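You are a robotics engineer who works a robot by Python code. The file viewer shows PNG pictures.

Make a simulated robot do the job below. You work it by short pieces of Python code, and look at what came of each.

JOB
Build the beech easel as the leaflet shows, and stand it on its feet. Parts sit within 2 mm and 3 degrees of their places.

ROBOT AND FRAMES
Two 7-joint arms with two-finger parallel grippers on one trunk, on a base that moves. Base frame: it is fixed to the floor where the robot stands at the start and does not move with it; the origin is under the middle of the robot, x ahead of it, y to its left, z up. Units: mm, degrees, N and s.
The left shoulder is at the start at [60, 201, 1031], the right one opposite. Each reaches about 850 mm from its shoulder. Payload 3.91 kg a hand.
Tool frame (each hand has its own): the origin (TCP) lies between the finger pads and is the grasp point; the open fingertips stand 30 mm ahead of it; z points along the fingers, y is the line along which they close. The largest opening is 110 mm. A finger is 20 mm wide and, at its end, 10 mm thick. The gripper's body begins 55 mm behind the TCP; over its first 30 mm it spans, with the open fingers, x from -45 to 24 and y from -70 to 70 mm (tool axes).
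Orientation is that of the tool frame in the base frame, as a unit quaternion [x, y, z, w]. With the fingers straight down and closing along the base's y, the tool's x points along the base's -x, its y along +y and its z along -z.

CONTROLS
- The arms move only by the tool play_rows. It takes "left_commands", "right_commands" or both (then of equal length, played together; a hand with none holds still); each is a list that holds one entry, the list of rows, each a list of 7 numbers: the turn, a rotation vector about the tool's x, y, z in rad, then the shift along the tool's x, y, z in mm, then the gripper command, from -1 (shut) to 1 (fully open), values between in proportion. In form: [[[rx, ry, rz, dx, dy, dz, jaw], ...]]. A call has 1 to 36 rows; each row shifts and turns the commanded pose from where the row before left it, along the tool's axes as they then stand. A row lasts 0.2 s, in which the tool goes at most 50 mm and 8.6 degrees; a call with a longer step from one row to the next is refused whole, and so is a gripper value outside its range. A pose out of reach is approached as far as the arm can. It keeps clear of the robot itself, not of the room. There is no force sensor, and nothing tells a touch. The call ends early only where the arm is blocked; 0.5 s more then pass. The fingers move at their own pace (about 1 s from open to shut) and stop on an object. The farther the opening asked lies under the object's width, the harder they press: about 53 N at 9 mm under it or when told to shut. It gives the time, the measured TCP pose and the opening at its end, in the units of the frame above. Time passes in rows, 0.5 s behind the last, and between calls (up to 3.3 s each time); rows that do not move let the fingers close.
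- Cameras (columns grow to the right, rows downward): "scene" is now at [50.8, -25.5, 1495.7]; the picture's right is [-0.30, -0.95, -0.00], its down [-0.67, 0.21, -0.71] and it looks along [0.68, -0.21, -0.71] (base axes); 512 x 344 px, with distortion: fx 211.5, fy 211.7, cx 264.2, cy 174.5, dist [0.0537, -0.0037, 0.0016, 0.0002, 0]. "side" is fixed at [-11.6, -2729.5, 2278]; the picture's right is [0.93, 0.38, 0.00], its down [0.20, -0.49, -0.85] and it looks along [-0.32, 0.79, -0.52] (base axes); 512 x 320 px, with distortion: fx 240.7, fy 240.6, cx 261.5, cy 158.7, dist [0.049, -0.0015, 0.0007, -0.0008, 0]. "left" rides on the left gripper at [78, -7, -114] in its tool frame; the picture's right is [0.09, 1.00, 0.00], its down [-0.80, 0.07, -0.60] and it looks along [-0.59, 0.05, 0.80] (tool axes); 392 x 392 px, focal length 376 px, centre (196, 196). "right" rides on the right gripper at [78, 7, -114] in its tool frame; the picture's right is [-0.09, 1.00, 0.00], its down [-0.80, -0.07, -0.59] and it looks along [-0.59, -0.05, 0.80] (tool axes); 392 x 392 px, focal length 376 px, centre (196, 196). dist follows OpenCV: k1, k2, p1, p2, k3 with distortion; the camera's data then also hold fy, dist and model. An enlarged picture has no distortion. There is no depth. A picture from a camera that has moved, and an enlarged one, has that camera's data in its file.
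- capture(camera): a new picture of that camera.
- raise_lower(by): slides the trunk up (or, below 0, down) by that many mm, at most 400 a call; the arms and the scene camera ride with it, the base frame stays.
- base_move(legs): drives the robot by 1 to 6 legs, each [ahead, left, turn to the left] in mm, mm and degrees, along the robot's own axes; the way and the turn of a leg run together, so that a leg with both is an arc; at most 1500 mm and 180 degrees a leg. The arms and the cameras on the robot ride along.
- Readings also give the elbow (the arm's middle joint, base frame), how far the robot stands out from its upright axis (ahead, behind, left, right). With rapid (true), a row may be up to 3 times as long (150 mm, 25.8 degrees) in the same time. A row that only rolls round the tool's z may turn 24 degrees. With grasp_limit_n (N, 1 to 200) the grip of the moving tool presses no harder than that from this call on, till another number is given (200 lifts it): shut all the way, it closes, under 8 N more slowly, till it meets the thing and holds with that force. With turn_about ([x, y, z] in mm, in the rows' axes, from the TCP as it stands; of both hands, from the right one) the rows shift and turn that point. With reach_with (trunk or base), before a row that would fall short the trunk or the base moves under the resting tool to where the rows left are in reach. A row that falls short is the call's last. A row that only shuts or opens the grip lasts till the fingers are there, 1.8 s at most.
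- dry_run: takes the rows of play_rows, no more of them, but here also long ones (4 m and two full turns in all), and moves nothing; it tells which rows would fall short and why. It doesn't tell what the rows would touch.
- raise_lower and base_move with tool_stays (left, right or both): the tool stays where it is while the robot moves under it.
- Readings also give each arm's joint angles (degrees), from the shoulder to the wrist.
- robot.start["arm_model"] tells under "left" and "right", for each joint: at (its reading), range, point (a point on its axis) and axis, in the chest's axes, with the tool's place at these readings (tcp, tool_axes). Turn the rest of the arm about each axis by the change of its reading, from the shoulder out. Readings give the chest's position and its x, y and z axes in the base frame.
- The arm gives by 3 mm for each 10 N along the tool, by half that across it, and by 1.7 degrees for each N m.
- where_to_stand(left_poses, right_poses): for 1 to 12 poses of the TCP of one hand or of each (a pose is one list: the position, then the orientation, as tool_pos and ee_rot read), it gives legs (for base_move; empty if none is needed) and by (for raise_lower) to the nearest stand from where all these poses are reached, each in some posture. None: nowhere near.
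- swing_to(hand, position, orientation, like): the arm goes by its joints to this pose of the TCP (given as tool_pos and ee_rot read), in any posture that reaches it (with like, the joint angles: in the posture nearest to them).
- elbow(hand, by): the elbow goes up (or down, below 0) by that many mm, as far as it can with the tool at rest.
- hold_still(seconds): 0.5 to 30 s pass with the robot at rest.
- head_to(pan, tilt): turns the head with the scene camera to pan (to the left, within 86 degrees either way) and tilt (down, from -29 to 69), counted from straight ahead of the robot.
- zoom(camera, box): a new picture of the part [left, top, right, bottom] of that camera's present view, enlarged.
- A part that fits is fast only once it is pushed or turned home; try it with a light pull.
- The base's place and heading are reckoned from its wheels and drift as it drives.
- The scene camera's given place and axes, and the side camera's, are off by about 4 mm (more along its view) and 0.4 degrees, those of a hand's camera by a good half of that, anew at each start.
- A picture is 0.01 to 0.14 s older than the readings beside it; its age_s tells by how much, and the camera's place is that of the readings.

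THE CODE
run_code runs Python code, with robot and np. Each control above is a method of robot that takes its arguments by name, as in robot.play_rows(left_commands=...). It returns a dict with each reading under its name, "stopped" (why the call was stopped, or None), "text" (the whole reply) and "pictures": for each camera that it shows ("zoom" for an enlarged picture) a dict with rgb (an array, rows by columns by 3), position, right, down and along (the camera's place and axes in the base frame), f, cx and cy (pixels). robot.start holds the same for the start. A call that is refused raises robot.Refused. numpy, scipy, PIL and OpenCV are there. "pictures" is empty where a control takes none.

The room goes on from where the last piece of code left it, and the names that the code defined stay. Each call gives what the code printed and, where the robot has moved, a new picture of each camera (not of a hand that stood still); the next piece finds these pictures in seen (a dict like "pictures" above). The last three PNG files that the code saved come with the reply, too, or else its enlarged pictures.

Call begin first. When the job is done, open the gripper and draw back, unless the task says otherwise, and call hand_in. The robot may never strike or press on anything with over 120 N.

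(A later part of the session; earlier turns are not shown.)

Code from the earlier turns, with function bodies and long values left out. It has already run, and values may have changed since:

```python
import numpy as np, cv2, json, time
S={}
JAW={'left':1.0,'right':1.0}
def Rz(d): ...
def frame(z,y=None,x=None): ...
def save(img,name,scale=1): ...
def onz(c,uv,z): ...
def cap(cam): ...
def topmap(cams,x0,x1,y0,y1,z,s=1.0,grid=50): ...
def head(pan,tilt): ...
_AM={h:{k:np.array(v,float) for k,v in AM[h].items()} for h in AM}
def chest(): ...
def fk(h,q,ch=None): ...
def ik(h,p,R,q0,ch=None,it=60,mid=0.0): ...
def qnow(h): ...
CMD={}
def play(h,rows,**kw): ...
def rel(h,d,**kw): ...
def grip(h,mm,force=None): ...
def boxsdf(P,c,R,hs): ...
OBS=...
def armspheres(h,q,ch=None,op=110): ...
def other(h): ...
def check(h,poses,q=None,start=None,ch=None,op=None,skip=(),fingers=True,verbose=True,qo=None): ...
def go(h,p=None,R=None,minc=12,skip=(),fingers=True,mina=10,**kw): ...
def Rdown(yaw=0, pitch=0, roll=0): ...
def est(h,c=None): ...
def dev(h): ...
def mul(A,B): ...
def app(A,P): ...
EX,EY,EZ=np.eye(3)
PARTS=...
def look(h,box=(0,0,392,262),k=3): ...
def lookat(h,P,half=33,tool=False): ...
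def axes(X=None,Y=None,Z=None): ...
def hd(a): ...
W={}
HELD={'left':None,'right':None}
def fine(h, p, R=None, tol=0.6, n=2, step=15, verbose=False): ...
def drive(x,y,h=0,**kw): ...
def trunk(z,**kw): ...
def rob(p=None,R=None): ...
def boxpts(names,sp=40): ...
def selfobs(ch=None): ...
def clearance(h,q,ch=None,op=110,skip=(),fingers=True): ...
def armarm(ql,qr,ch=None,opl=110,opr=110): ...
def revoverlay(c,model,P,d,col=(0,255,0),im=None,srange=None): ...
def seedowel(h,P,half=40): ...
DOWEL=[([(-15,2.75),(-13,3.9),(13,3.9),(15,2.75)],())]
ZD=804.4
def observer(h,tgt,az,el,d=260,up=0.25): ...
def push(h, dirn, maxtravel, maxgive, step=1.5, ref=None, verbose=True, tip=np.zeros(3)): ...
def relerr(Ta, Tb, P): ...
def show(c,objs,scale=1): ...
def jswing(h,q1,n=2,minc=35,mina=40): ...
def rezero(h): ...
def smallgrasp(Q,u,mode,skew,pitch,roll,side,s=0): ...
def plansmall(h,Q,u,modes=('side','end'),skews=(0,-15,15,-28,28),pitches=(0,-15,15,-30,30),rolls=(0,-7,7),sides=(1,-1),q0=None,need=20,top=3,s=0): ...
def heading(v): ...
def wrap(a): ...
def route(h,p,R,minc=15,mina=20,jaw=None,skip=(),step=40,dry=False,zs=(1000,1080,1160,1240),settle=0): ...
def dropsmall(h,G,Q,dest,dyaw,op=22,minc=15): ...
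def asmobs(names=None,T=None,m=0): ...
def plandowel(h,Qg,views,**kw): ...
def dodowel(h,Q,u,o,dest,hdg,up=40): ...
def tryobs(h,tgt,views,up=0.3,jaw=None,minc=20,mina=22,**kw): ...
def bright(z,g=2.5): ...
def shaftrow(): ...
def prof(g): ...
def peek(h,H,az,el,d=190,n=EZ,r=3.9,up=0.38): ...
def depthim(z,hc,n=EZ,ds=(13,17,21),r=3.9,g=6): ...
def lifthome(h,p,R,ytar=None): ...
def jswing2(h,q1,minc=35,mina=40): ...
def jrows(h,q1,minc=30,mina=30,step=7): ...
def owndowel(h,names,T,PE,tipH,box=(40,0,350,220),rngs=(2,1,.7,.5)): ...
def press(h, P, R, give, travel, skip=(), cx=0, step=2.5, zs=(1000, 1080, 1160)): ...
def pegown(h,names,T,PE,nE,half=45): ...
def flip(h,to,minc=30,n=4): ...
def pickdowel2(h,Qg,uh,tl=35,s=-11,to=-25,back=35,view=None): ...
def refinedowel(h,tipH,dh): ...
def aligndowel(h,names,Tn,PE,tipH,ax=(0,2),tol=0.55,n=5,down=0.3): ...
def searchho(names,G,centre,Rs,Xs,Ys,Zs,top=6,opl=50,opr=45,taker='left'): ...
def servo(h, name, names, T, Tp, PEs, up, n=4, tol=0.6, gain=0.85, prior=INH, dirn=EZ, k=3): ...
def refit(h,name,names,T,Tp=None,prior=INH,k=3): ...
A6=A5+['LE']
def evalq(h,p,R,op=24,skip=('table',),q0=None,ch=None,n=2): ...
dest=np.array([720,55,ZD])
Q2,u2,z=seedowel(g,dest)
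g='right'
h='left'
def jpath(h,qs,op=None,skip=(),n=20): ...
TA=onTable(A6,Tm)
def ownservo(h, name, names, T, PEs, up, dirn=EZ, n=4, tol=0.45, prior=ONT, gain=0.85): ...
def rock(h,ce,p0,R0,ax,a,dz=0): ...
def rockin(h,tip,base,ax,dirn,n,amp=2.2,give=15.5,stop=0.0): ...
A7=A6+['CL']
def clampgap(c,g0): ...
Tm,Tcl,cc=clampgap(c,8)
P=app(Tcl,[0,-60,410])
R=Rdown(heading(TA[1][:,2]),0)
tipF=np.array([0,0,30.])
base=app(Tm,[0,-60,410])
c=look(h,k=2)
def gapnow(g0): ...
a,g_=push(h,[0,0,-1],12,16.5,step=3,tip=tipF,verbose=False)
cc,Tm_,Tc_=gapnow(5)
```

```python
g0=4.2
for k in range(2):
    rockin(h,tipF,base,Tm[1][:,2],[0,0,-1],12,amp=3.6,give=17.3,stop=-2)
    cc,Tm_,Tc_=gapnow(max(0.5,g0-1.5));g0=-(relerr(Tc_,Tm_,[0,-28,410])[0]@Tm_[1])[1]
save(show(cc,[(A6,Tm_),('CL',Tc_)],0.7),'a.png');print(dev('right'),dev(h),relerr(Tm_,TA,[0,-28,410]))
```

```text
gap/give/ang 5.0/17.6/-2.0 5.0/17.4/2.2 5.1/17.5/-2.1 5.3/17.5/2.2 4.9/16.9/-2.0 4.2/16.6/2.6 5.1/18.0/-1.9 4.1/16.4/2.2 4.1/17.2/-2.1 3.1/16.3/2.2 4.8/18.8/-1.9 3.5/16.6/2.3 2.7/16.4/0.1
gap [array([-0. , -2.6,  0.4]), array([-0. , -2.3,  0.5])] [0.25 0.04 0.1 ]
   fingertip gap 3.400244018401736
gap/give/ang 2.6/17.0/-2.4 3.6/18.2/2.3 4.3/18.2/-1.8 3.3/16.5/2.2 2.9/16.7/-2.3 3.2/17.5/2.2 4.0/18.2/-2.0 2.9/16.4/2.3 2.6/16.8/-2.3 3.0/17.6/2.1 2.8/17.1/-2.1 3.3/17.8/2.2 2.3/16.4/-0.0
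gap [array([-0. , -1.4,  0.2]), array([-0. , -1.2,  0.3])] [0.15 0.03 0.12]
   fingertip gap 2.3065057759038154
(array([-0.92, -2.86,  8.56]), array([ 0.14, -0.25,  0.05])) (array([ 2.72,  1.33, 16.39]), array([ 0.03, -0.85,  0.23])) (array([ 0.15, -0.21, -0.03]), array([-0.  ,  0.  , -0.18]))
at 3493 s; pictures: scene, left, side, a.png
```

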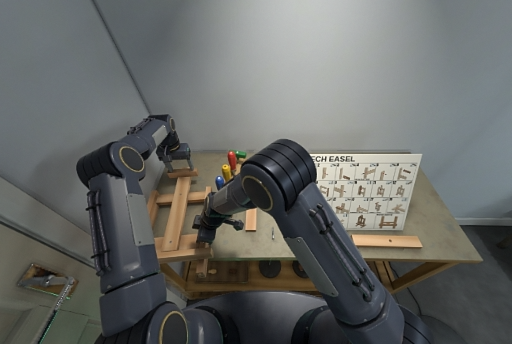

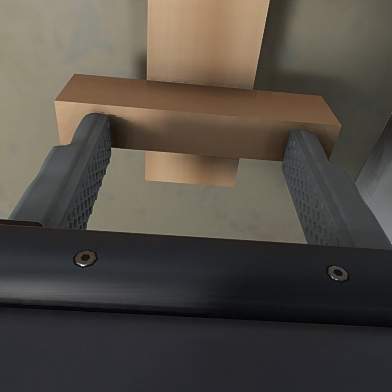

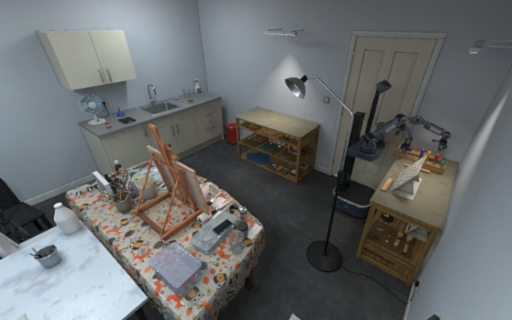

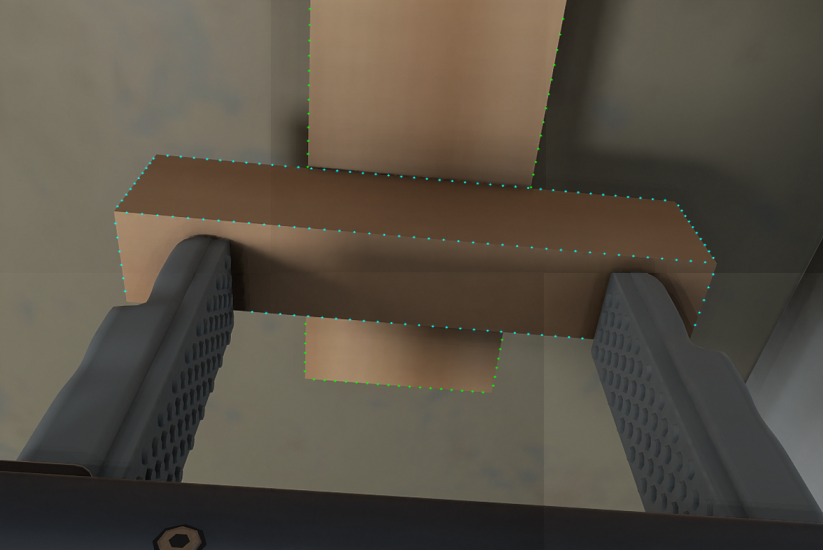

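```python
rel(h,[0,0,dev(h)[0][2]+3],step=7,quiet=True,settle=1);rezero(h)
fine(h,base+[-0.8,0,30+5],R);rezero(h)
a,g_=push(h,[0,0,-1],12,15,step=2.5,tip=tipF,verbose=False);print(a,g_)
for k in range(2):
    rockin(h,tipF,base,Tm[1][:,2],[0,0,-1],12,amp=3.8,give=17.5,stop=-3)
    cc,Tm_,Tc_=gapnow(max(0.3,g0-1));g0=-(relerr(Tc_,Tm_,[0,-28,410])[0]@Tm_[1])[1]
z=lookat(h,app(Tm_,[0,-28,400]),70);save(z['rgb'],'a.png',2);print(dev('right'),dev(h))
```

```text
4.683909821926932 15.316090178073068
gap/give/ang 2.2/17.5/-2.2 2.7/17.9/2.5 2.2/17.1/-2.2 2.2/17.5/2.6 2.2/17.4/-2.3 1.8/17.2/2.6 1.8/17.4/-2.2 2.5/18.2/2.3 0.7/15.8/-2.0 2.0/18.3/2.5 1.4/17.1/-2.1 0.8/16.8/2.5 -0.3/16.2/-0.1
gap [array([-0.5, -0.9, -0. ]), array([-0.5, -0.8,  0.1])] [ 0.14 -0.52  0.11]
   fingertip gap 0.5412289005515731
gap/give/ang 1.0/18.6/-2.0 0.1/16.9/2.5 0.7/18.0/-2.0 0.3/17.2/2.4 0.6/17.6/-2.0 0.8/17.8/2.3 1.5/18.2/-2.2 1.2/17.4/2.2 1.1/17.3/-2.1 0.6/17.0/2.2 1.5/18.3/-2.0 0.6/16.8/2.5 -1.0/15.6/-0.0
gap [array([-0. ,  0.9,  0.5]), array([-0. ,  1. ,  0.6])] [ 0.17 -0.02  0.08]
   fingertip gap 0.06596219516075053
(array([ 0.18, -1.58,  7.99]), array([ 0.12, -0.27, -0.04])) (array([ 2.94,  2.36, 15.64]), array([ 0.07, -0.97,  0.32]))
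at 3529 s; pictures: scene, side, a.png
```

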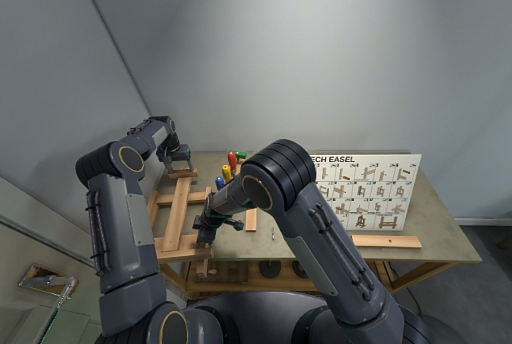

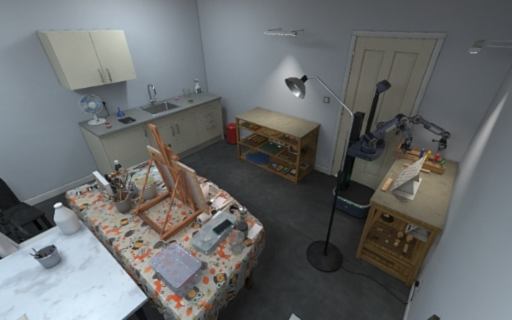

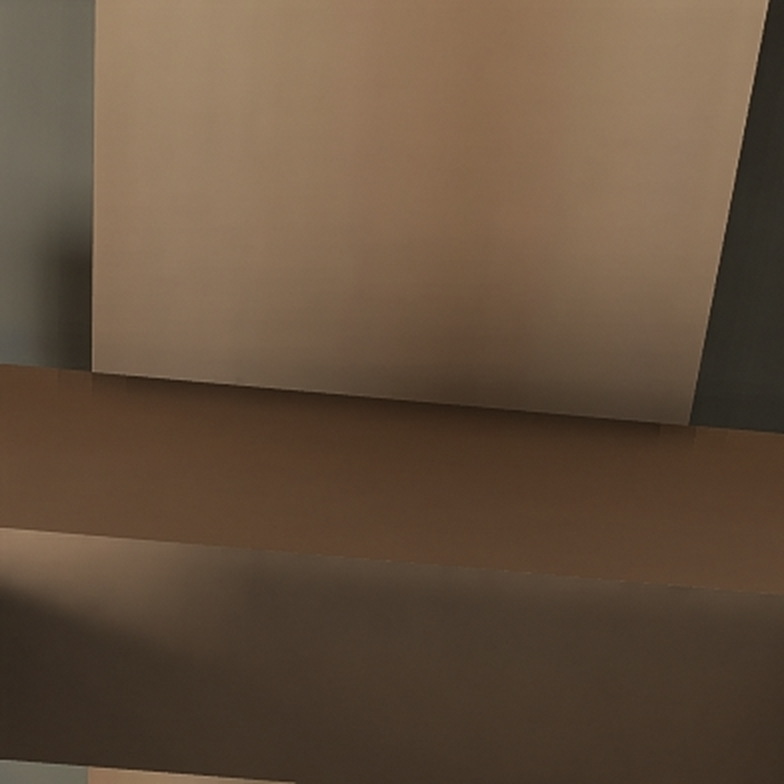

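```python
rel(h,[0,0,dev(h)[0][2]+5],step=7,quiet=True,settle=1);rezero(h);asmobs(A7,TA)
go(h,CMD[h][0]+[-30,0,140],quiet=True,minc=3)
rel(g,[0,0,13],step=4,quiet=True);rel(g,[0,-40,60],step=20,quiet=True,settle=1);rezero(g)
tg=app(TA,[0,-30,400])
c=tryobs(g,tg,[(25,22,380),(30,25,380),(35,25,400),(30,30,400)],jaw=90,minc=15,mina=20)
z=lookat(g,tg,45);save(bright(z,1.6)['rgb'],'a.png',2)
```

```text
view 25 22 380 [-74.8  67.5 -24.   89.5 103.  -15.7 -70.6]
at 3539 s; pictures: scene, right, left, side, a.png
```

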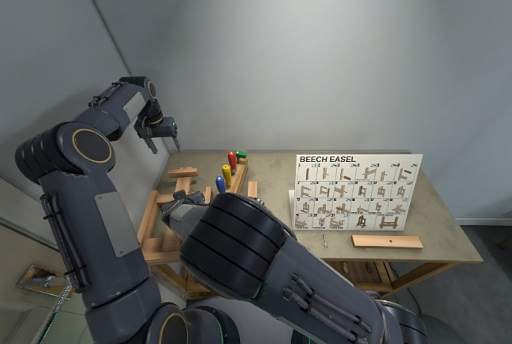

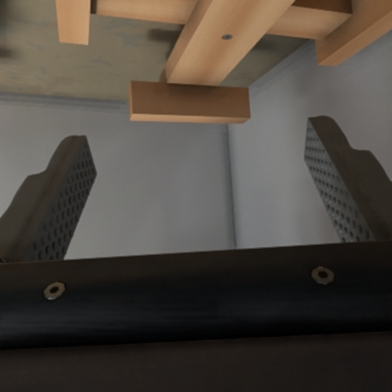

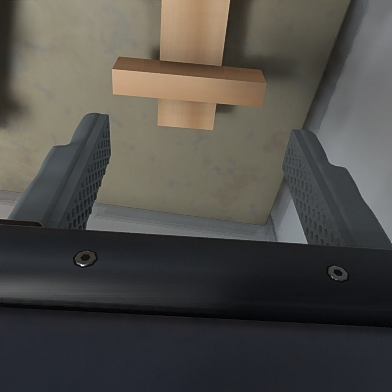

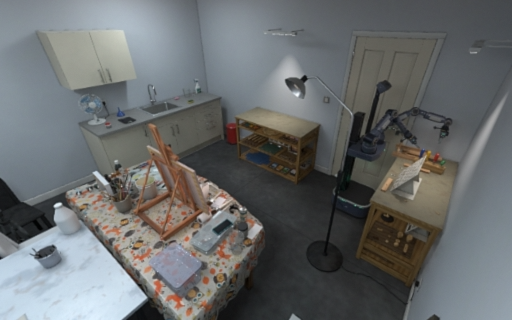

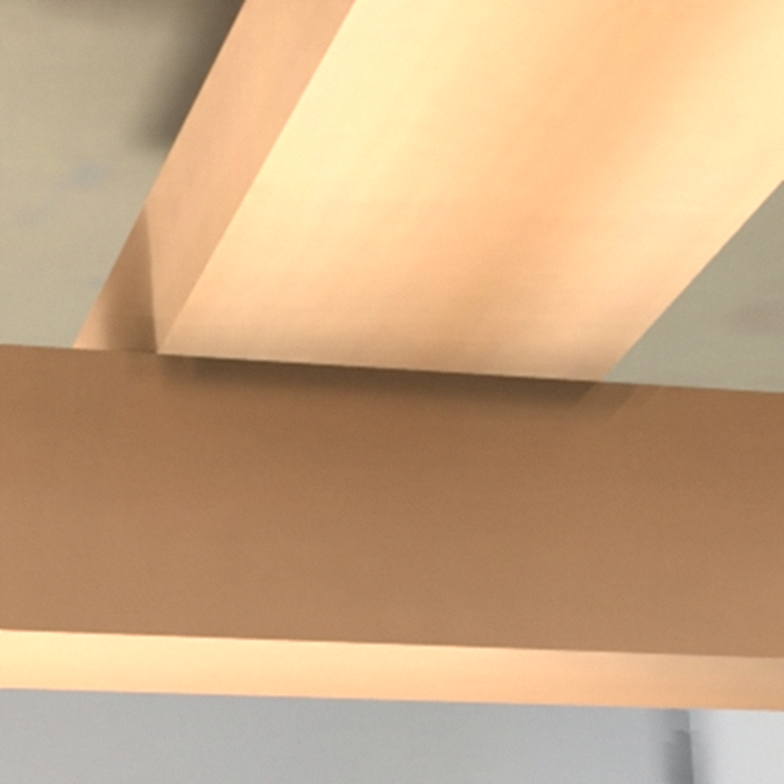

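```python
open('/workdir/notes.txt','a').write('\nsteps 14,15 done (clamp rocked home) t=3540\n')
print(S['stands out'],est(g)[0],qnow(g))
p_,R_,pts,_=fk(g,qnow(g));print('wrist-tcp',np.linalg.norm(p_-pts[5]),'fore',np.linalg.norm(pts[5]-pts[3]),'upper',np.linalg.norm(pts[3]-pts[1]),'shoulder',pts[1],chest()[0])
grip(g,40)
qn=ik(g,np.array([540,20,1080.]),Rdown(30,10),[-10,25,30,110,-30,65,40])[0]
pm=CMD[g][0]+[-30,-40,110];qm=ik(g,pm,CMD[g][1],qnow(g))[0]
jpath(g,[qm,qn]);print(pm)
```

```text
[661.0, 287.0, 412.0, 290.0] [614.95 332.6  982.97] [-74.8  67.5 -24.   89.5 103.  -15.7 -70.6]
wrist-tcp 204.9955826913989 fore 311.96457153902907 upper 337.9456228856603 shoulder [ 240.45 -129.12 1117.31] [ 182.76   71.78 1116.6 ]
right opening 40.4
  leg to [-72.  47. -15.  98. 113. -27. -90.] clear 65 tools:f arm 26 elbow [ 317.   12. 1415.]
  leg to [ -6.  19.  33. 117. -34.  55.  28.] clear 95 tools:f arm 31 elbow [ 350. -227. 1421.]
[ 585.29  292.39 1093.5 ]
at 3540 s; pictures: scene, right, side
```

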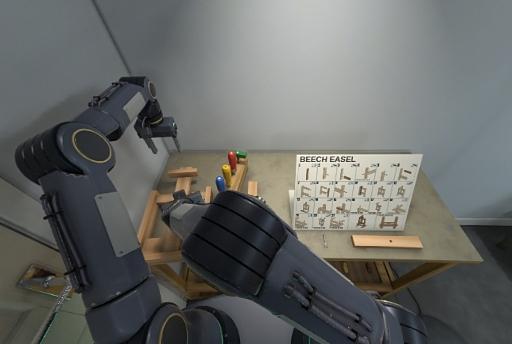

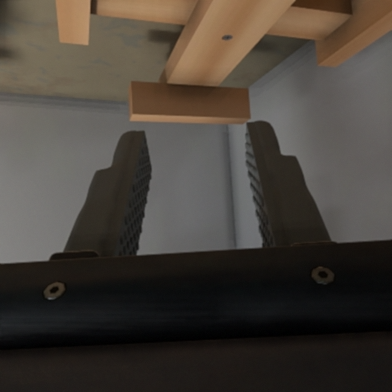

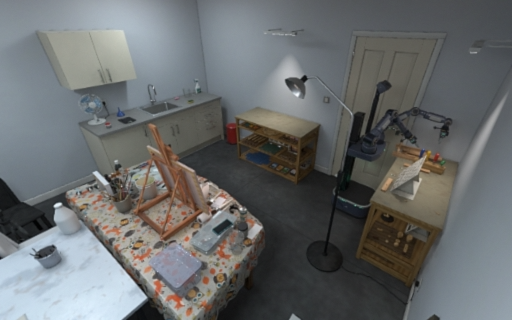

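```python
pm=CMD[g][0]+[-25,-130,90];o=check(g,[(pm,CMD[g][1])]);go(g,pm,quiet=True,minc=20,mina=15)
jpath(g,[qn]);jrows(g,qn,minc=30,mina=30);play(g,[[0,0,0,0,0,0,JAW[g]]]);rezero(g)
print(qnow(g));print(W['BLK'],PARTS['BLK']);print(app(W['BLK'],boxpts('BLK',400)).round())
```

```text
chk [ 590.  202. 1074.] ikerr 0.2 clear 37 tools:f arm 37 [-82.  43. -36. 114.  94.  -9. -70.]
  leg to [ -6.  19.  33. 117. -34.  55.  28.] clear 71 tools:f arm 107 elbow [ 351. -229. 1421.]
jrows (71.49143662563976, 'tools:f') 105
[-89.4  37.6 -73.6 117.2  24.9  49.9 -27.3] [ 239.  -29. 1440.]
[-89.4  37.6 -73.6 117.2  24.9  49.9 -27.3]
(array([790.22, 208.64, 836.14]), array([[ 0.98,  0.2 ,  0.  ],
       [-0.2 ,  0.98, -0.  ],
       [-0.  ,  0.  ,  1.  ]])) [[-137, -35.1, -34.8], [137, 35.1, 34.8]]
[[649. 201. 801.]
 [649. 201. 871.]
 [663. 270. 802.]
 [663. 270. 871.]
 [918. 147. 801.]
 [918. 147. 871.]
 [931. 216. 801.]
 [931. 216. 871.]]
at 3547 s; pictures: scene, right, side
```

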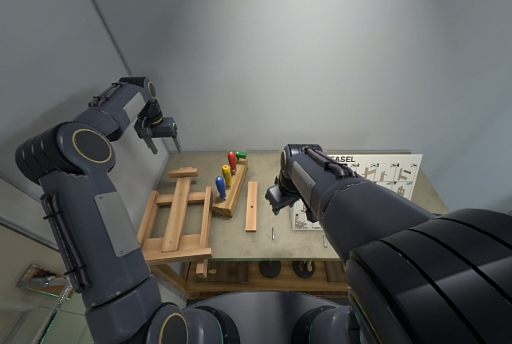

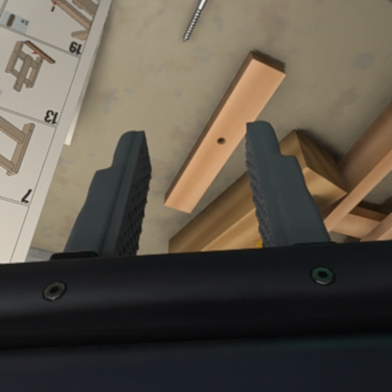

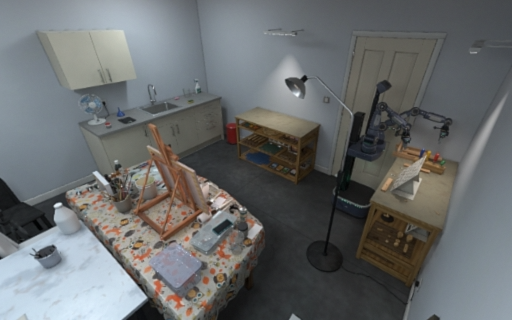

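```python
jswing(g,qn,n=3,minc=30,mina=30);rezero(g)
def layout(psi,Ox,gap=12):
    Oy=270+(120+gap-(663-Ox)*np.sin(np.radians(psi)))/np.cos(np.radians(psi))
    return np.array([Ox,Oy,828.4]),axes(Y=-EZ,Z=hd(psi))
A9=A7+['FL','FR'];print(PARTS['FR'])
for psi,Ox in ((15,410),(20,405),(25,405),(30,402),(35,398)):
    T=layout(psi,Ox);P=app(T,boxpts(A7,10));F=app(T,boxpts(['FL','FR'],10))
    print(psi,T[0].round(),'ymax %.0f'%P[:,1].max(),'foot xmax %.0f'%F[:,0].max(),'COM x %.0f'%app(T,[0,0,153])[0],'UL on bench from Z %.0f'%((491-app(T,[-110,0,0])[0])/T[1][0,2]),'block %.0f'%boxsdf(P,*OBS['block']).min())
```

```text
jswing (97.21910026897676, 'platform') arm 232 zmin 1021
swing right err [-0.62 -0.51  0.47] [-0.08  0.03 -0.05] J [-60.7  30.4 -36.3 117.4   3.5  51.5  -6.9] elbow [ 323.13  -90.9  1443.8 ]
swing right err [ 0.53 -0.21 -0.66] [0.05 0.09 0.02] J [-34.4  24.8  -3.  117.2 -14.2  53.2   9.5] elbow [ 358.14 -162.6  1433.5 ]
swing right err [ 0.32  0.37 -0.21] [ 0.13  0.02 -0.08] J [ -8.8  18.6  29.9 116.9 -33.1  53.8  27.4] elbow [ 346.22 -228.8  1422.3 ]
[[90, -118, -20], [130, 118, 0]]
15 [410. 339. 828.] ymax 543 foot xmax 444 COM x 558 UL on bench from Z 113 block 13
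20 [405. 317. 828.] ymax 546 foot xmax 449 COM x 549 UL on bench from Z 132 block 13
25 [405. 295. 828.] ymax 548 foot xmax 460 COM x 544 UL on bench from Z 146 block 12
30 [402. 272. 828.] ymax 546 foot xmax 467 COM x 535 UL on bench from Z 166 block 13
35 [398. 246. 828.] ymax 539 foot xmax 473 COM x 523 UL on bench from Z 191 block 12
at 3552 s; pictures: scene, right, side
```

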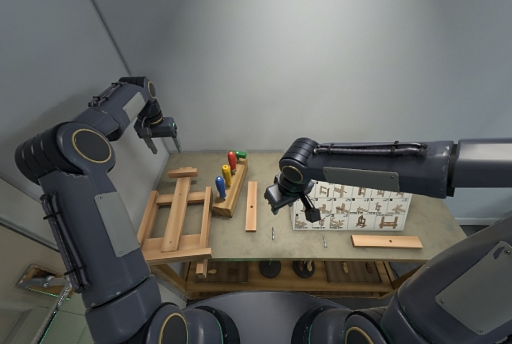

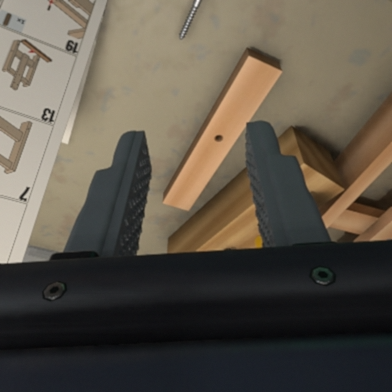

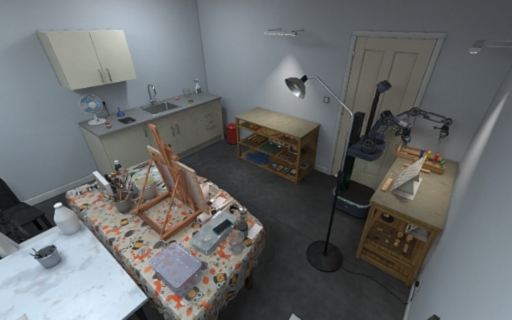

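```python
lib=r'''
def chat2(x,y,hh,z): return np.array([x,y,0])+Rz(hh)@np.array([4.,4.,0])+[0,0,z],Rz(hh)
def selfclear(h,q,ch,op=40):
    f,P,r=armspheres(h,q,ch,op);so=selfobs(ch);n=len(P)-4
    d=min((boxsdf(P[:n-3],*so['platform'])-r[:n-3]).min(),(boxsdf(P[:n],*so['neck'])-r[:n]).min(),boxsdf(f,*so['platform']).min())
    return d
def seeds(h):
    sg=1 if h=='right' else -1
    return [np.array([a*sg,b,c*sg,100,d*sg,e,f],float) for a,b,c in ((-10,45,15),(30,60,50),(60,70,80)) for d,e in ((0,60),(-90,50),(90,50),(0,-50)) for f in (0,)]
def bestq(h,p,R,ch,op=40,skip=(),roll=False,n=1):
    rg=_AM[h]['range'];out=[];sg=1 if h=='right' else -1
    for s in seeds(h):
        RR=R
        q,e=ik(h,p,RR,s,ch,it=30)
        if roll and e>1:
            RR=R@Rz(180);q,e=ik(h,p,RR,s,ch,it=30)
        if e>1: continue
        k=6 if roll else 7;m=np.minimum(q-rg[:,0],rg[:,1]-q)[:k].min()
        if roll:
            cl=(1e9,'');sc=1e9
            for j in (-150,-90,-30,30,90,150):
                qq=q.copy();qq[6]=j;cl=min(cl,clearance(h,qq,ch,op,skip));sc=min(sc,selfclear(h,qq,ch,op))
        else: cl=clearance(h,q,ch,op,skip);sc=selfclear(h,q,ch,op)
        pts=fk(h,q,ch)[2];outw=-sg*((pts[3]-pts[1])@ch[1][:,1])
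        out.append((min(m,25)+min(cl[0],40)*.6+min(sc,50)*.5+min(abs(q[5]),25)*.3+min(outw,30)*.1,q,m,cl,sc))
    out.sort(key=lambda t:-t[0]);return out[:n]
def baseok(x,y,hh):
    C=np.array([[a,b,0] for a,b in ((300,200),(300,-200),(200,297),(200,-297),(-290,290),(-290,-290))],float)@Rz(hh).T+[x,y,0]
    return min(491-C[:,0].max(),540-C[:,1].max())
def holdpose(T,X,Z,pitch,flipc,Y=-17):
    # grasp across an upright; the fingers lean forward (along +Z) by pitch; flipc: camera on the far side
    z=EY*np.cos(np.radians(pitch))+EZ*np.sin(np.radians(pitch));x=np.array([0,np.sin(np.radians(pitch)),-np.cos(np.radians(pitch))])*(-1 if flipc else 1)
    return mul(T,(np.array([X,Y,Z],float),frame(z,x=x)))
'''
open('/workdir/lib60.py','w').write(lib);exec(lib)
OBS0=dict(OBS);t0=time.time();HELD['left']=HELD['right']=None
def searchdrive(psi,Ox,hw,X,top=4):
    T=layout(psi,Ox);asmobs(A9,T);hh=other(hw);d=T[1][:,2];tcp=app(T,[X,15,-195]);wr=tcp-d*205;R=frame(d,x=EZ);cand=[]
    holds=[(Xh,Zh,pt,1) for Xh in (-110,110) for Zh in (155,) for pt in (0,22)]
    for x in range(-450,101,50):
        for y in range(-350,251,50):
            for b in range(-45,76,15):
                if baseok(x,y,b)<25: continue
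                for z in (1000,1120):
                    ch=chat2(x,y,b,z);sh={k:ch[0]+ch[1]@np.array([58,201*(1 if k=='left' else -1),0]) for k in ('left','right')}
                    dw=np.linalg.norm(wr-sh[hw]);sp=boxsdf(np.array([wr,tcp-d*130]),*selfobs(ch)['platform'])-[45,100]
                    if not 280<dw<590 or sp.min()<25: continue
                    dh_=[np.linalg.norm(holdpose(T,*o)[0]-holdpose(T,*o)[1][:,2]*205-sh[hh]) for o in holds]
                    if min(dh_)>615: continue
                    cand.append((min(sp.min(),70)-abs(dw-430)*.1-max(0,min(dh_)-560)*.5,x,y,b,z,[o for o,v in zip(holds,dh_) if v<615]))
    cand.sort(key=lambda t:-t[0]);res=[]
    for c in cand[:40:5]:
        ch=chat2(*c[1:5]);w=bestq(hw,tcp,R,ch,30,roll=True)
        if not w: continue
        for o in c[5][:2]:
            hq=bestq(hh,*holdpose(T,*o),ch,20,skip=('a_UL','a_UR','a_LR','table'))
            if not hq: continue
            ql,qr=(w[0][1],hq[0][1]) if hw=='left' else (hq[0][1],w[0][1]);aa=armarm(ql,qr,ch,30,30)
            res.append((w[0][0]+hq[0][0]+min(aa,50)*.5,c[1:5],o,w[0],hq[0],aa))
    res.sort(key=lambda t:-t[0]);print('psi',psi,hw,'X',X,'cands',len(cand))
    for r in res[:top]: print('  %.0f'%r[0],r[1],r[2],'W',r[3][1].round(),'m%.0f cl%.0f %s sc%.0f'%(r[3][2],*r[3][3],r[3][4]),'| H',r[4][1].round(),'m%.0f cl%.0f %s'%(r[4][2],*r[4][3]),'aa %.0f'%r[5])
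for psi,Ox in ((25,405),):
    for hw in ('left','right'):
        for X in (-110,110): searchdrive(psi,Ox,hw,X,3)
asmobs(A7,TA);print(time.time()-t0)
```

```text
psi 25 left X -110 cands 109
  184 (100, -250, 60, 1120) (110, 155, 22, 1) W [ 55.  83.  22.  94.  93.  57. -14.] m35 cl145 a_FL:f sc95 | H [   9.   77.   30.   56.  -81.   57. -101.] m41 cl23 a_LE:46 aa 279
  184 (100, -200, 60, 1120) (110, 155, 22, 1) W [ 59.  84.  22. 102.  94.  57. -24.] m34 cl145 a_FL:f sc57 | H [  25.   80.   53.   71. -105.   69.  -95.] m38 cl23 a_LE:46 aa 279
  184 (50, -200, 60, 1120) (110, 155, 22, 1) W [ 55.  89.  27. 100. 100.  53. -29.] m29 cl145 a_FL:f sc63 | H [  22.   75.   41.   64.  -92.   59. -103.] m43 cl23 a_LE:52 aa 279
psi 25 left X 110 cands 15
  182 (100, -300, 75, 1120) (110, 155, 22, 1) W [ 11.  95.   9. 102. 126.  77. -33.] m23 cl134 platform sc74 | H [ 28.  74.  41.  58. -90.  62. -99.] m44 cl23 a_LE:52 aa 260
  170 (0, -300, 75, 1120) (110, 155, 22, 1) W [ -1. 101.  16.  90. 137.  71. -33.] m17 cl145 a_FR:f sc96 | H [  25.   75.   22.   38.  -65.   54. -122.] m36 cl23 a_LE:52 aa 260
  168 (-50, -250, 75, 1000) (110, 155, 22, 1) W [ -0.  96.  38. 103. 150.  65. -57.] m14 cl117 platform sc54 | H [  42.   69.   66.   47.  -96.   75. -126.] m40 cl23 a_LE:52 aa 212
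psi 25 right X -110 cands 1
  95 (100, -150, -45, 1000) (-110, 155, 0, 1) W [-126.  104.   38.   50. -132.   84.  -49.] m3 cl67 platform sc-39 | H [  85.   49.  -65.   64. -122.  -77.  -71.] m38 cl37 leftwall:66 aa 111
  87 (100, -150, -45, 1000) (-110, 155, 22, 1) W [-126.  104.   38.   50. -132.   84.  -49.] m3 cl67 platform sc-39 | H [  86.   42.  -59.   80. -102.  -66.  -91.] m43 cl23 a_LE:52 aa 111
psi 25 right X 110 cands 34
  186 (-200, 150, -15, 1120) (-110, 155, 0, 1) W [ 10.  99.  15.  99. 137.  79. -39.] m19 cl145 a_FR:f sc72 | H [  7.  91. -99.  44. -96. -80. -10.] m27 cl37 leftwall:66 aa 232
  178 (-250, 150, -15, 1120) (-110, 155, 22, 1) W [  8.  99.  17.  91. 138.  72. -34.] m19 cl145 a_FR:f sc114 | H [   5.   74.  -55.   54. -139.  -37.   -3.] m25 cl23 a_LE:52 aa 279
  178 (-200, 150, -15, 1120) (-110, 155, 22, 1) W [ 10.  99.  15.  99. 137.  79. -39.] m19 cl145 a_FR:f sc72 | H [   1.   68.  -53.   70. -134.  -28.  -13.] m30 cl23 a_LE:52 aa 279
30.272433757781982
at 3552 s; pictures: none, as the robot has not moved
```

```python
def park(h,dx=310,dy=150,z=1120,jaw=None):
    sg=1 if h=='left' else -1;p,R=rob([dx,sg*dy,z],Rdown(0,10));route(h,p,R,jaw=jaw,minc=18,zs=(1120,1200));rezero(h)
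park('left');park('right',dy=200)
print(qnow('left'),qnow('right'),S['stands out'])
s=cap('side');print(onz(s,[317,170],0).round(),onz(s,[298,183],0).round(),onz(s,[331,174],0).round())
drive(175,-270,0)
head(0,52);c=cap('scene');save(topmap([c],450,1050,-700,100,800,s=0.9),'a.png')
```

```text
[-13.2  -3.6  15.9 125.3 -25.   61.4  40.2] [  3.4 -10.1  19.4 126.  -21.4  60.5  24.1] [343.0, 287.0, 395.0, 378.0]
[-585.  574.    0.] [-653.   69.    0.] [-353.  608.    0.]
base [ 177.85 -274.68    0.  ] None [343.0, 287.0, 395.0, 379.0]
at 3560 s; pictures: scene, right, left, side, a.png
```

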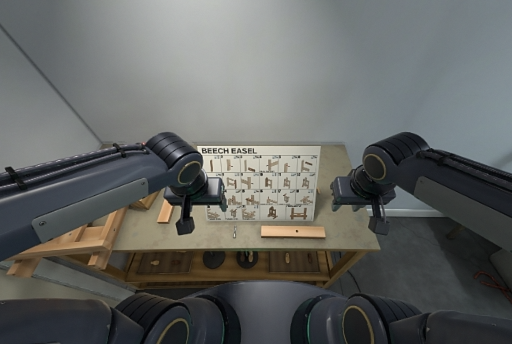

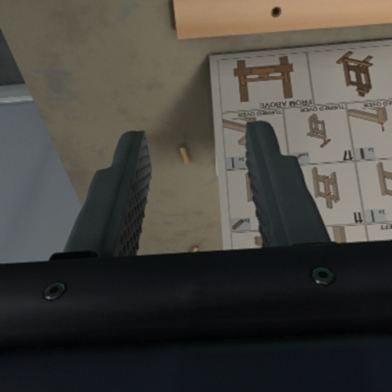

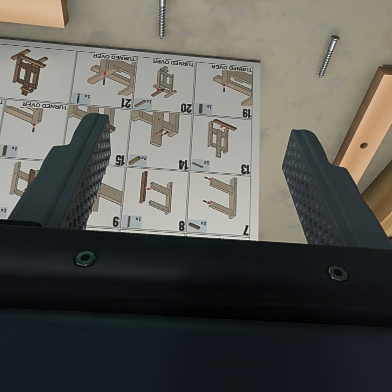

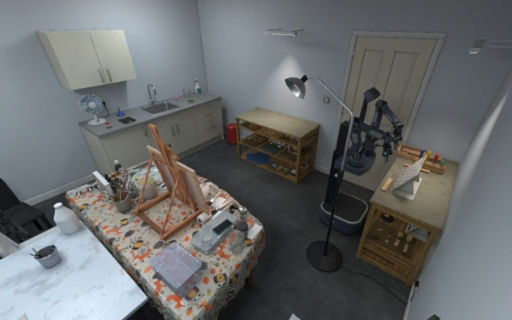

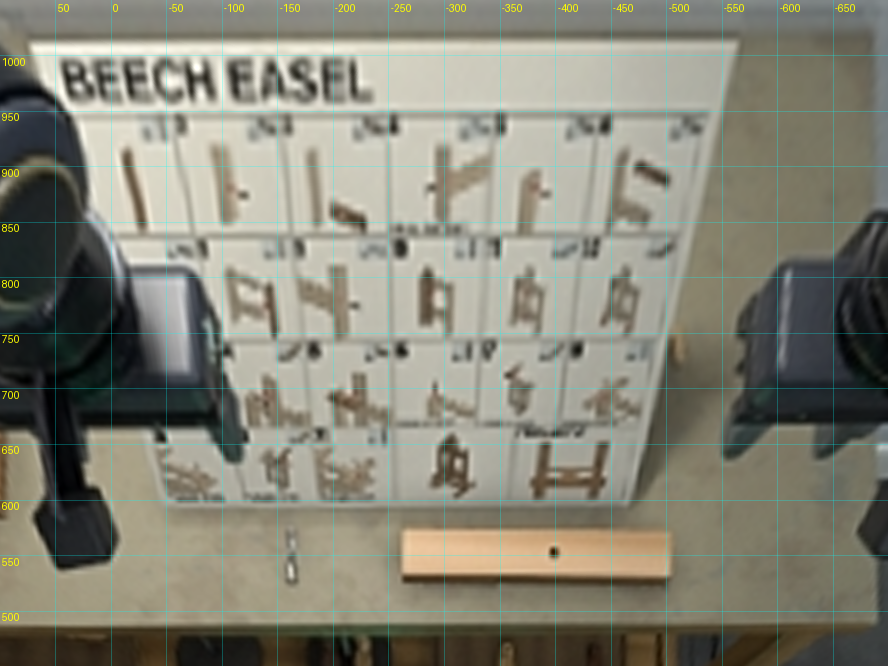

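```python
g='right';c=look(g,k=2);cl=look('left',k=2)
print('leaf corner R',onz(c,[209*2,56*2],803).round(1),'L',onz(cl,[260*2,62*2],803).round(1))
print('dowel1',onz(c,[184*2,156*2],ZD).round(1),'dowel2',onz(c,[194*2,248*2],ZD).round(1))
save(topmap([c,cl],500,800,-560,-20,803,s=0.5,grid=20),'b.png')
Qg=onz(c,[184*2,156*2],ZD)
Q,u,o=plandowel(g,Qg,[(20,65,300),(0,65,300),(40,65,300)])
```

```text
leaf corner R [ 594.  -463.6  803. ] L [590.7 -43.5 803. ]
dowel1 [ 739.5 -508.2  804.4] dowel2 [ 964.5 -513.7  804.4]
fitrev d [-0.45 -0.08 -0.04 -0.02  0.03] sd [0.14 0.05 0.28 0.1  0.19] n 120 med 0.08 inl 0.98
dowel [ 737.88 -507.53  804.36] -171.13763278108166
  plan ['side', 0, 0, -7, 1, 22.0] clear 27 leaf:75 [ 16.  61.  10.  75. -30.  47.   2.]
  plan ['side', 0, -15, -7, 1, 22.0] clear 26 leaf:77 [ 12.  69.   9.  58. -27.  70.  -0.]
  plan ['end', 0, 15, 0, 1, 44] clear 43 leaf:53 [ 30.  66.  32.  72. -43.  55. -85.]
at 3562 s; pictures: scene, right, side, b.png, a.png
```

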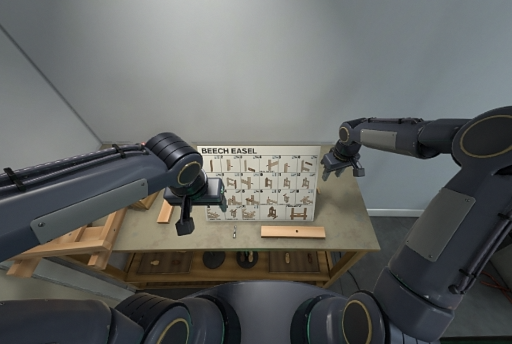

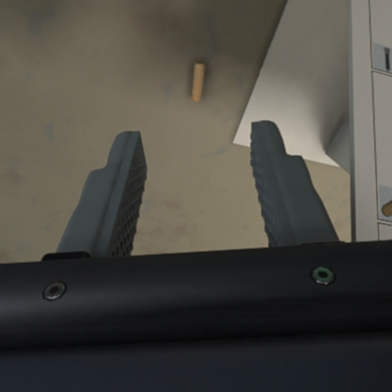

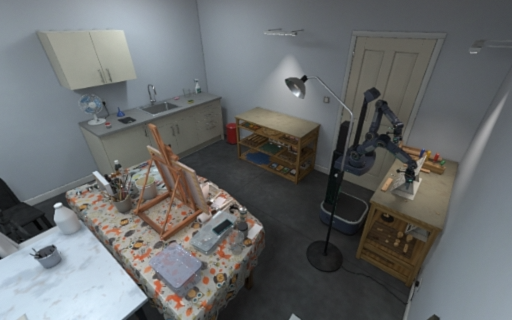

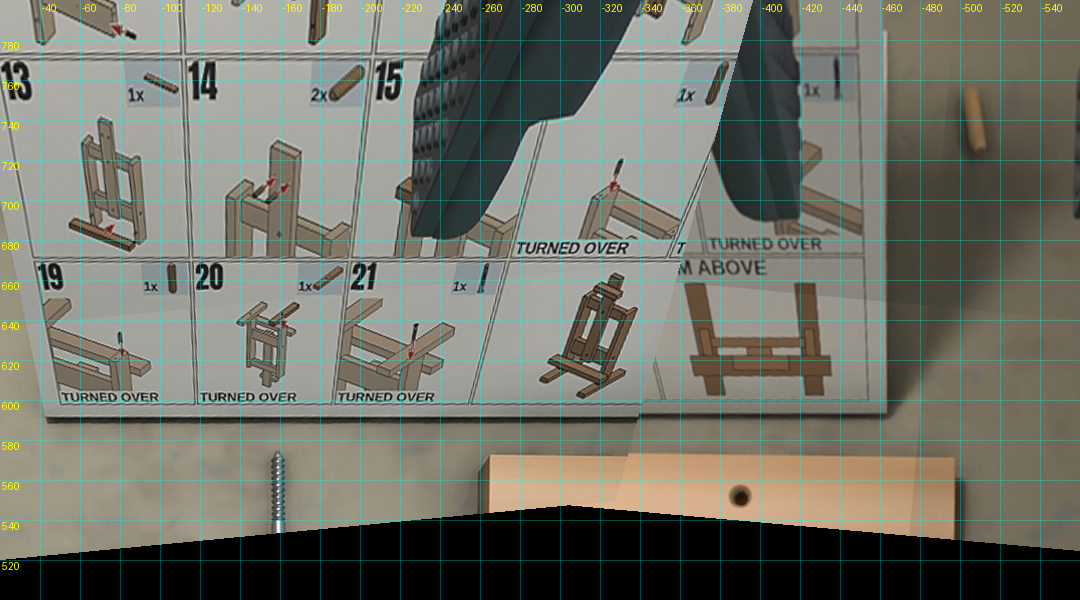

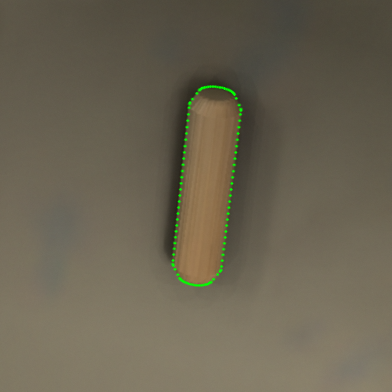

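```python
park('left',dx=280,dy=400,z=1150)
OBS['FB']=(np.array([552,-379,810.4]),np.eye(3),np.array([21,119,10.]))
w,G,u2=dodowel(g,Q,u,o,None,None);print(w,u2)
dy=wrap(5-heading(u2*np.sign(u2[0])));print(dy)
dest=np.array([535,-95,ZD]);dropsmall(g,G,Q,dest,dy,op=22,minc=15)
rezero(g);Q2,u2,z=seedowel(g,dest);print(Q2,heading(u2));save(revoverlay(z,DOWEL,Q2,u2),'a.png');DW1=(Q2,u2)
```

```text
touch: travel 3 give 2.56 z-plan 0.15
xy err [-0.76 -0.79 -0.24]
right opening 5.9
right opening 5.9
5.9 [-0.99 -0.15  0.  ]
-3.6269528234957704
Traceback (most recent call last):
  File "code411", line 5, in <module>
    dest=np.array([535,-95,ZD]);dropsmall(g,G,Q,dest,dy,op=22,minc=15)
                                ~~~~~~~~~^^^^^^^^^^^^^^^^^^^^^^^^^^^^^
Halt: no route (np.True_, 0.3530579903256239, 'leaf:28', 129.73966286229467)
at 3579 s; pictures: scene, right, left, side, b.png
```

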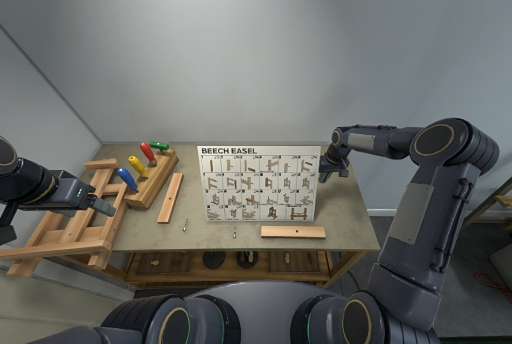

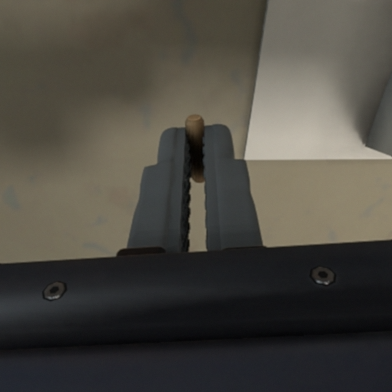

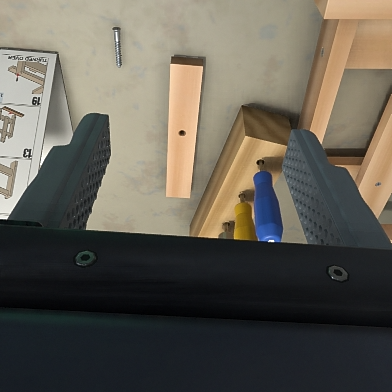

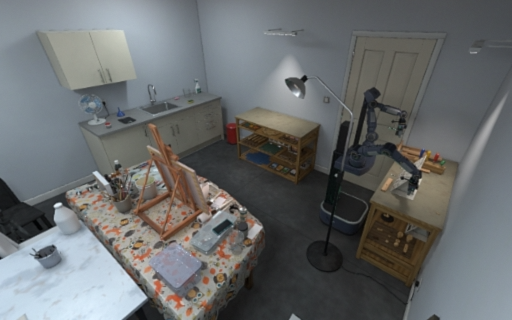

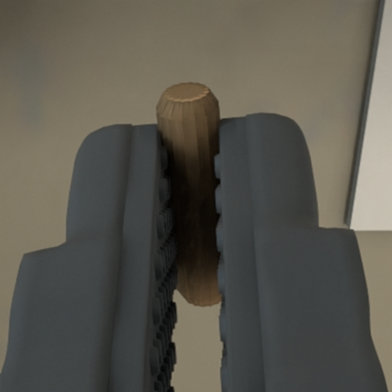

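```python
R=CMD[g][1];z0=CMD[g][0][2]
vias=[(np.array([738,-570,z0+10]),R),(np.array([560,-570,950.]),R),(np.array([530,-400,950.]),R)]
check(g,vias)
for p_,R_ in vias: go(g,p_,R_,quiet=True,minc=12)
dropsmall(g,G,Q,dest,dy,op=22,minc=15)
rezero(g);Q2,u2,z=seedowel(g,dest);print(Q2,heading(u2));save(revoverlay(z,DOWEL,Q2,u2),'a.png');DW1=(Q2,u2)
```

```text
chk [ 738. -570.  915.] ikerr 0.0 clear 24 leaf:43 arm 279 [ 19.  51.  12.  74. -27.  57.  -6.]
chk [ 560. -570.  950.] ikerr 0.0 clear 54 leaf:12 arm 279 [ 27.  24.  12. 115. -27.  42.  -4.]
chk [ 530. -400.  950.] ikerr 0.0 clear 93 leaf:f arm 279 [ -1.  29.  12. 124. -33.  35.  32.]
right opening 21.5
fitrev d [-0.18 -0.04 -0.1  -0.01  0.45] sd [0.09 0.03 0.26 0.1  0.17] n 120 med 0.04 inl 1.00
[535.66 -96.91 804.3 ] -174.80357582615687
at 3593 s; pictures: scene, right, side, a.png
```

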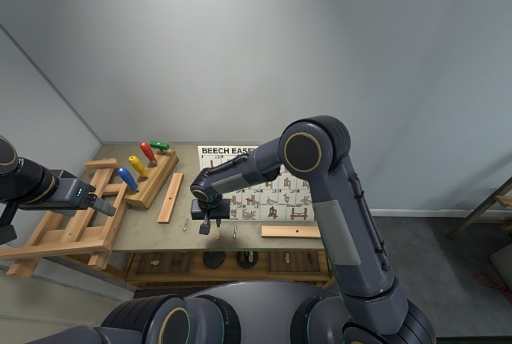

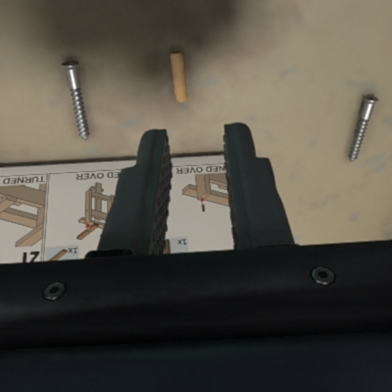

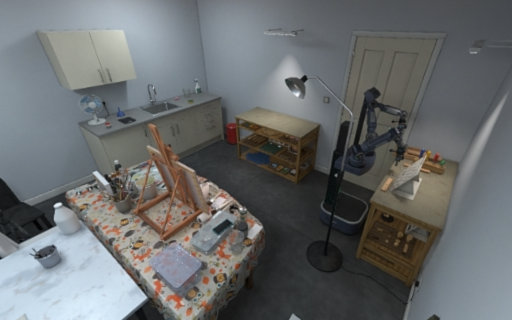

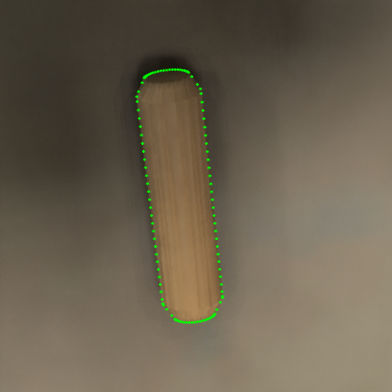

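```python
Rv=Rdown(10,25)
for p_,R_ in [(np.array([520,-400,960.]),Rdown(5,0)),(np.array([580,-585,980.]),Rdown(5,10))]: go(g,p_,R_,quiet=True,minc=12)
Qg=np.array([978,-516,ZD]);p,R=observer(g,Qg,20,45,300,0.3);print(p);check(g,[(p,R)],op=44)
go(g,p,R,jaw=44,quiet=True,minc=15,settle=2);rezero(g)
z=lookat(g,Qg,70);save(z['rgb'],'b.png')
Q,u,z=seedowel(g,Qg);print(Q,heading(u));save(revoverlay(z,DOWEL,Q,u),'a.png')
o=plansmall(g,Q,u,pitches=(0,15,-15,30,-30,40,-40,50,-50),top=5)
```

```text
[ 888.37 -545.53  949.97]
chk [ 888. -546.  950.] ikerr 0.0 clear 46 leaf:14 arm 279 [ 16.  60.  15.  54. -28.  44. -19.]
fitrev d [ 0.17 -0.08  0.09 -0.01 -3.03] sd [0.24 0.08 0.26 0.1  0.25] n 120 med 0.08 inl 1.00
[ 974.4  -516.36  804.49] 141.09687031422382
at 3600 s; pictures: scene, right, side, b.png, a.png
```

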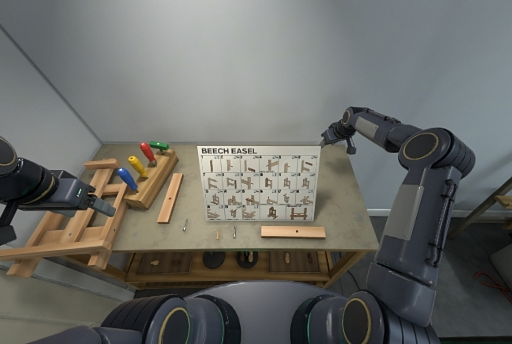

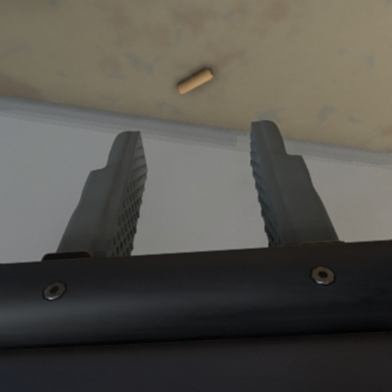

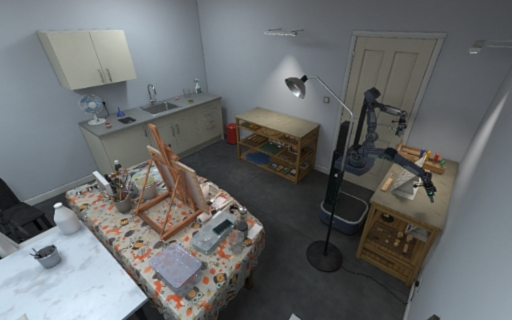

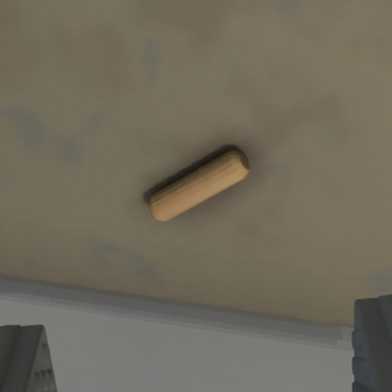

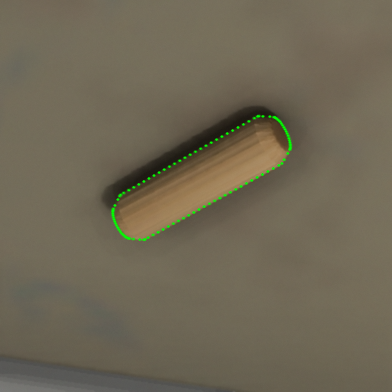

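```python
res=[];q0=qnow(g);cp,cR=chest();rg=_AM[g]['range'];uu=u*np.sign(u[0])
for dyb in (0,-70):
  for zc in (1117,1030,960):
    ch=(np.array([cp[0],cp[1]+dyb,zc]),cR)
    for mode,sks in (('side',(20,28,35,42)),('end',(0,-12,-24))):
        for sk in sks:
            for pt in (35,42,48):
                for sd in (1,-1):
                    p,R=smallgrasp(Q,uu,mode,sk,pt,0,sd)
                    if R[0,2]<0: continue
                    q,e=ik(g,p,R,q0,ch,it=30)
                    if e>1: continue
                    op=44 if mode=='end' else 22+abs(sk)*.55;cl=clearance(g,q,ch,op,('table',));m=np.minimum(q-rg[:,0],rg[:,1]-q).min()
                    res.append((min(cl[0],25)+min(m,20)-abs(sk)*.4,dyb,zc,mode,sk,pt,sd,q.round(),cl))
res.sort(key=lambda t:-t[0])
for r in res[:14]: print(r)
```

```text
(np.float64(42.611006886391635), -70, 960, 'end', 0, 48, -1, array([ 15.,  79.,  43.,  20., -20.,  59., -65.]), (29.46048234036209, 'back:f'))
(40.2, 0, 1030, 'end', -12, 48, -1, array([ 24.,  80.,  42.,  29., -21.,  44., -61.]), (32.04837925694778, 'back:f'))
(40.2, 0, 960, 'end', -12, 42, -1, array([ 18.,  75.,  35.,  23., -21.,  56., -53.]), (31.0922373472431, 'back:f'))
(40.2, 0, 960, 'end', -12, 48, -1, array([ 23.,  73.,  40.,  32., -20.,  48., -57.]), (32.177265765069365, 'back:f'))
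(40.2, -70, 1117, 'end', -12, 48, -1, array([ 21.,  91.,  44.,  28., -25.,  35., -61.]), (32.056936524057505, 'back:f'))
(40.2, -70, 1030, 'end', -12, 42, -1, array([ 16.,  80.,  34.,  31., -24.,  43., -49.]), (30.90745281903537, 'back:f'))
(40.2, -70, 1030, 'end', -12, 48, -1, array([ 20.,  79.,  39.,  37., -24.,  36., -53.]), (32.066688754815004, 'back:f'))
(40.2, -70, 960, 'end', -12, 42, -1, array([ 13.,  73.,  33.,  32., -23.,  48., -45.]), (30.899078975871134, 'back:f'))
(40.2, -70, 960, 'end', -12, 48, -1, array([ 18.,  72.,  37.,  39., -22.,  40., -48.]), (32.04349085243757, 'back:f'))
(np.float64(39.9886584913999), 0, 1030, 'end', -12, 42, -1, array([ 20.,  81.,  37.,  22., -22.,  51., -57.]), (30.910701171409528, 'back:f'))
(np.float64(38.63548893876903), -70, 1030, 'end', 0, 48, -1, array([ 16.,  87.,  45.,  16., -20.,  57., -71.]), (29.358922196994513, 'back:f'))
(np.float64(38.61686091925921), -70, 1117, 'end', -12, 42, -1, array([ 16.,  92.,  38.,  20., -25.,  42., -56.]), (30.910981915138677, 'back:f'))
(np.float64(35.85299348189132), -70, 1030, 'end', -12, 35, -1, array([ 10.,  84.,  30.,  18., -25.,  55., -46.]), (29.86630918431092, 'back:f'))
(np.float64(35.45271532778686), -70, 960, 'end', -12, 35, -1, array([  7.,  78.,  29.,  17., -25.,  60., -44.]), (29.859411734613786, 'back:f'))
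at 3600 s; pictures: none, as the robot has not moved
```

```python
go(g,CMD[g][0]+[-30,-10,20],quiet=True)
trunk(1000,tool_stays='right');rezero(g)
print(qnow(g),S['stands out'])
Q,u,z=seedowel(g,Q);uu=u*np.sign(u[0]);print(Q,heading(uu))
p,R=smallgrasp(Q,uu,'end',-10,42,0,-1);p=p+R@np.array([0,0,0.]);print(check(g,[(p+[0,0,40],R),(p,R)],op=46,skip=('table',)))
```

```text
chest [101.0, -308.8, 999.5] None
[ 14.7  44.1  19.1  58.4 -26.5  56.2 -17.1] [709.0, 287.0, 455.0, 414.0]
fitrev d [ 0.27 -0.01 -0.03 -0.02 -2.91] sd [0.27 0.09 0.27 0.1  0.26] n 120 med 0.09 inl 0.98
[ 974.39 -516.65  804.37] -38.84716177517268
chk [ 965. -525.  869.] ikerr 0.1 clear 30 back:f arm 279 [ 17.  76.  35.  20. -20.  59. -56.]
chk [ 965. -525.  829.] ikerr 0.3 clear 30 back:f arm 279 [ 18.  79.  36.  20. -20.  56. -59.]
[(np.float64(0.10403260927493212), (29.72378209945225, 'back:f'), 278.8002435294998, array([ 17.07,  75.91,  35.27,  19.93, -20.04,  58.56, -56.5 ])), (np.float64(0.2861665432484929), (29.715547108644387, 'back:f'), 278.8008712388693, array([ 18.31,  79.29,  35.58,  20.03, -19.88,  55.6 , -58.71]))]
at 3603 s; pictures: scene, right, left, side, 5580_zoom.png
```

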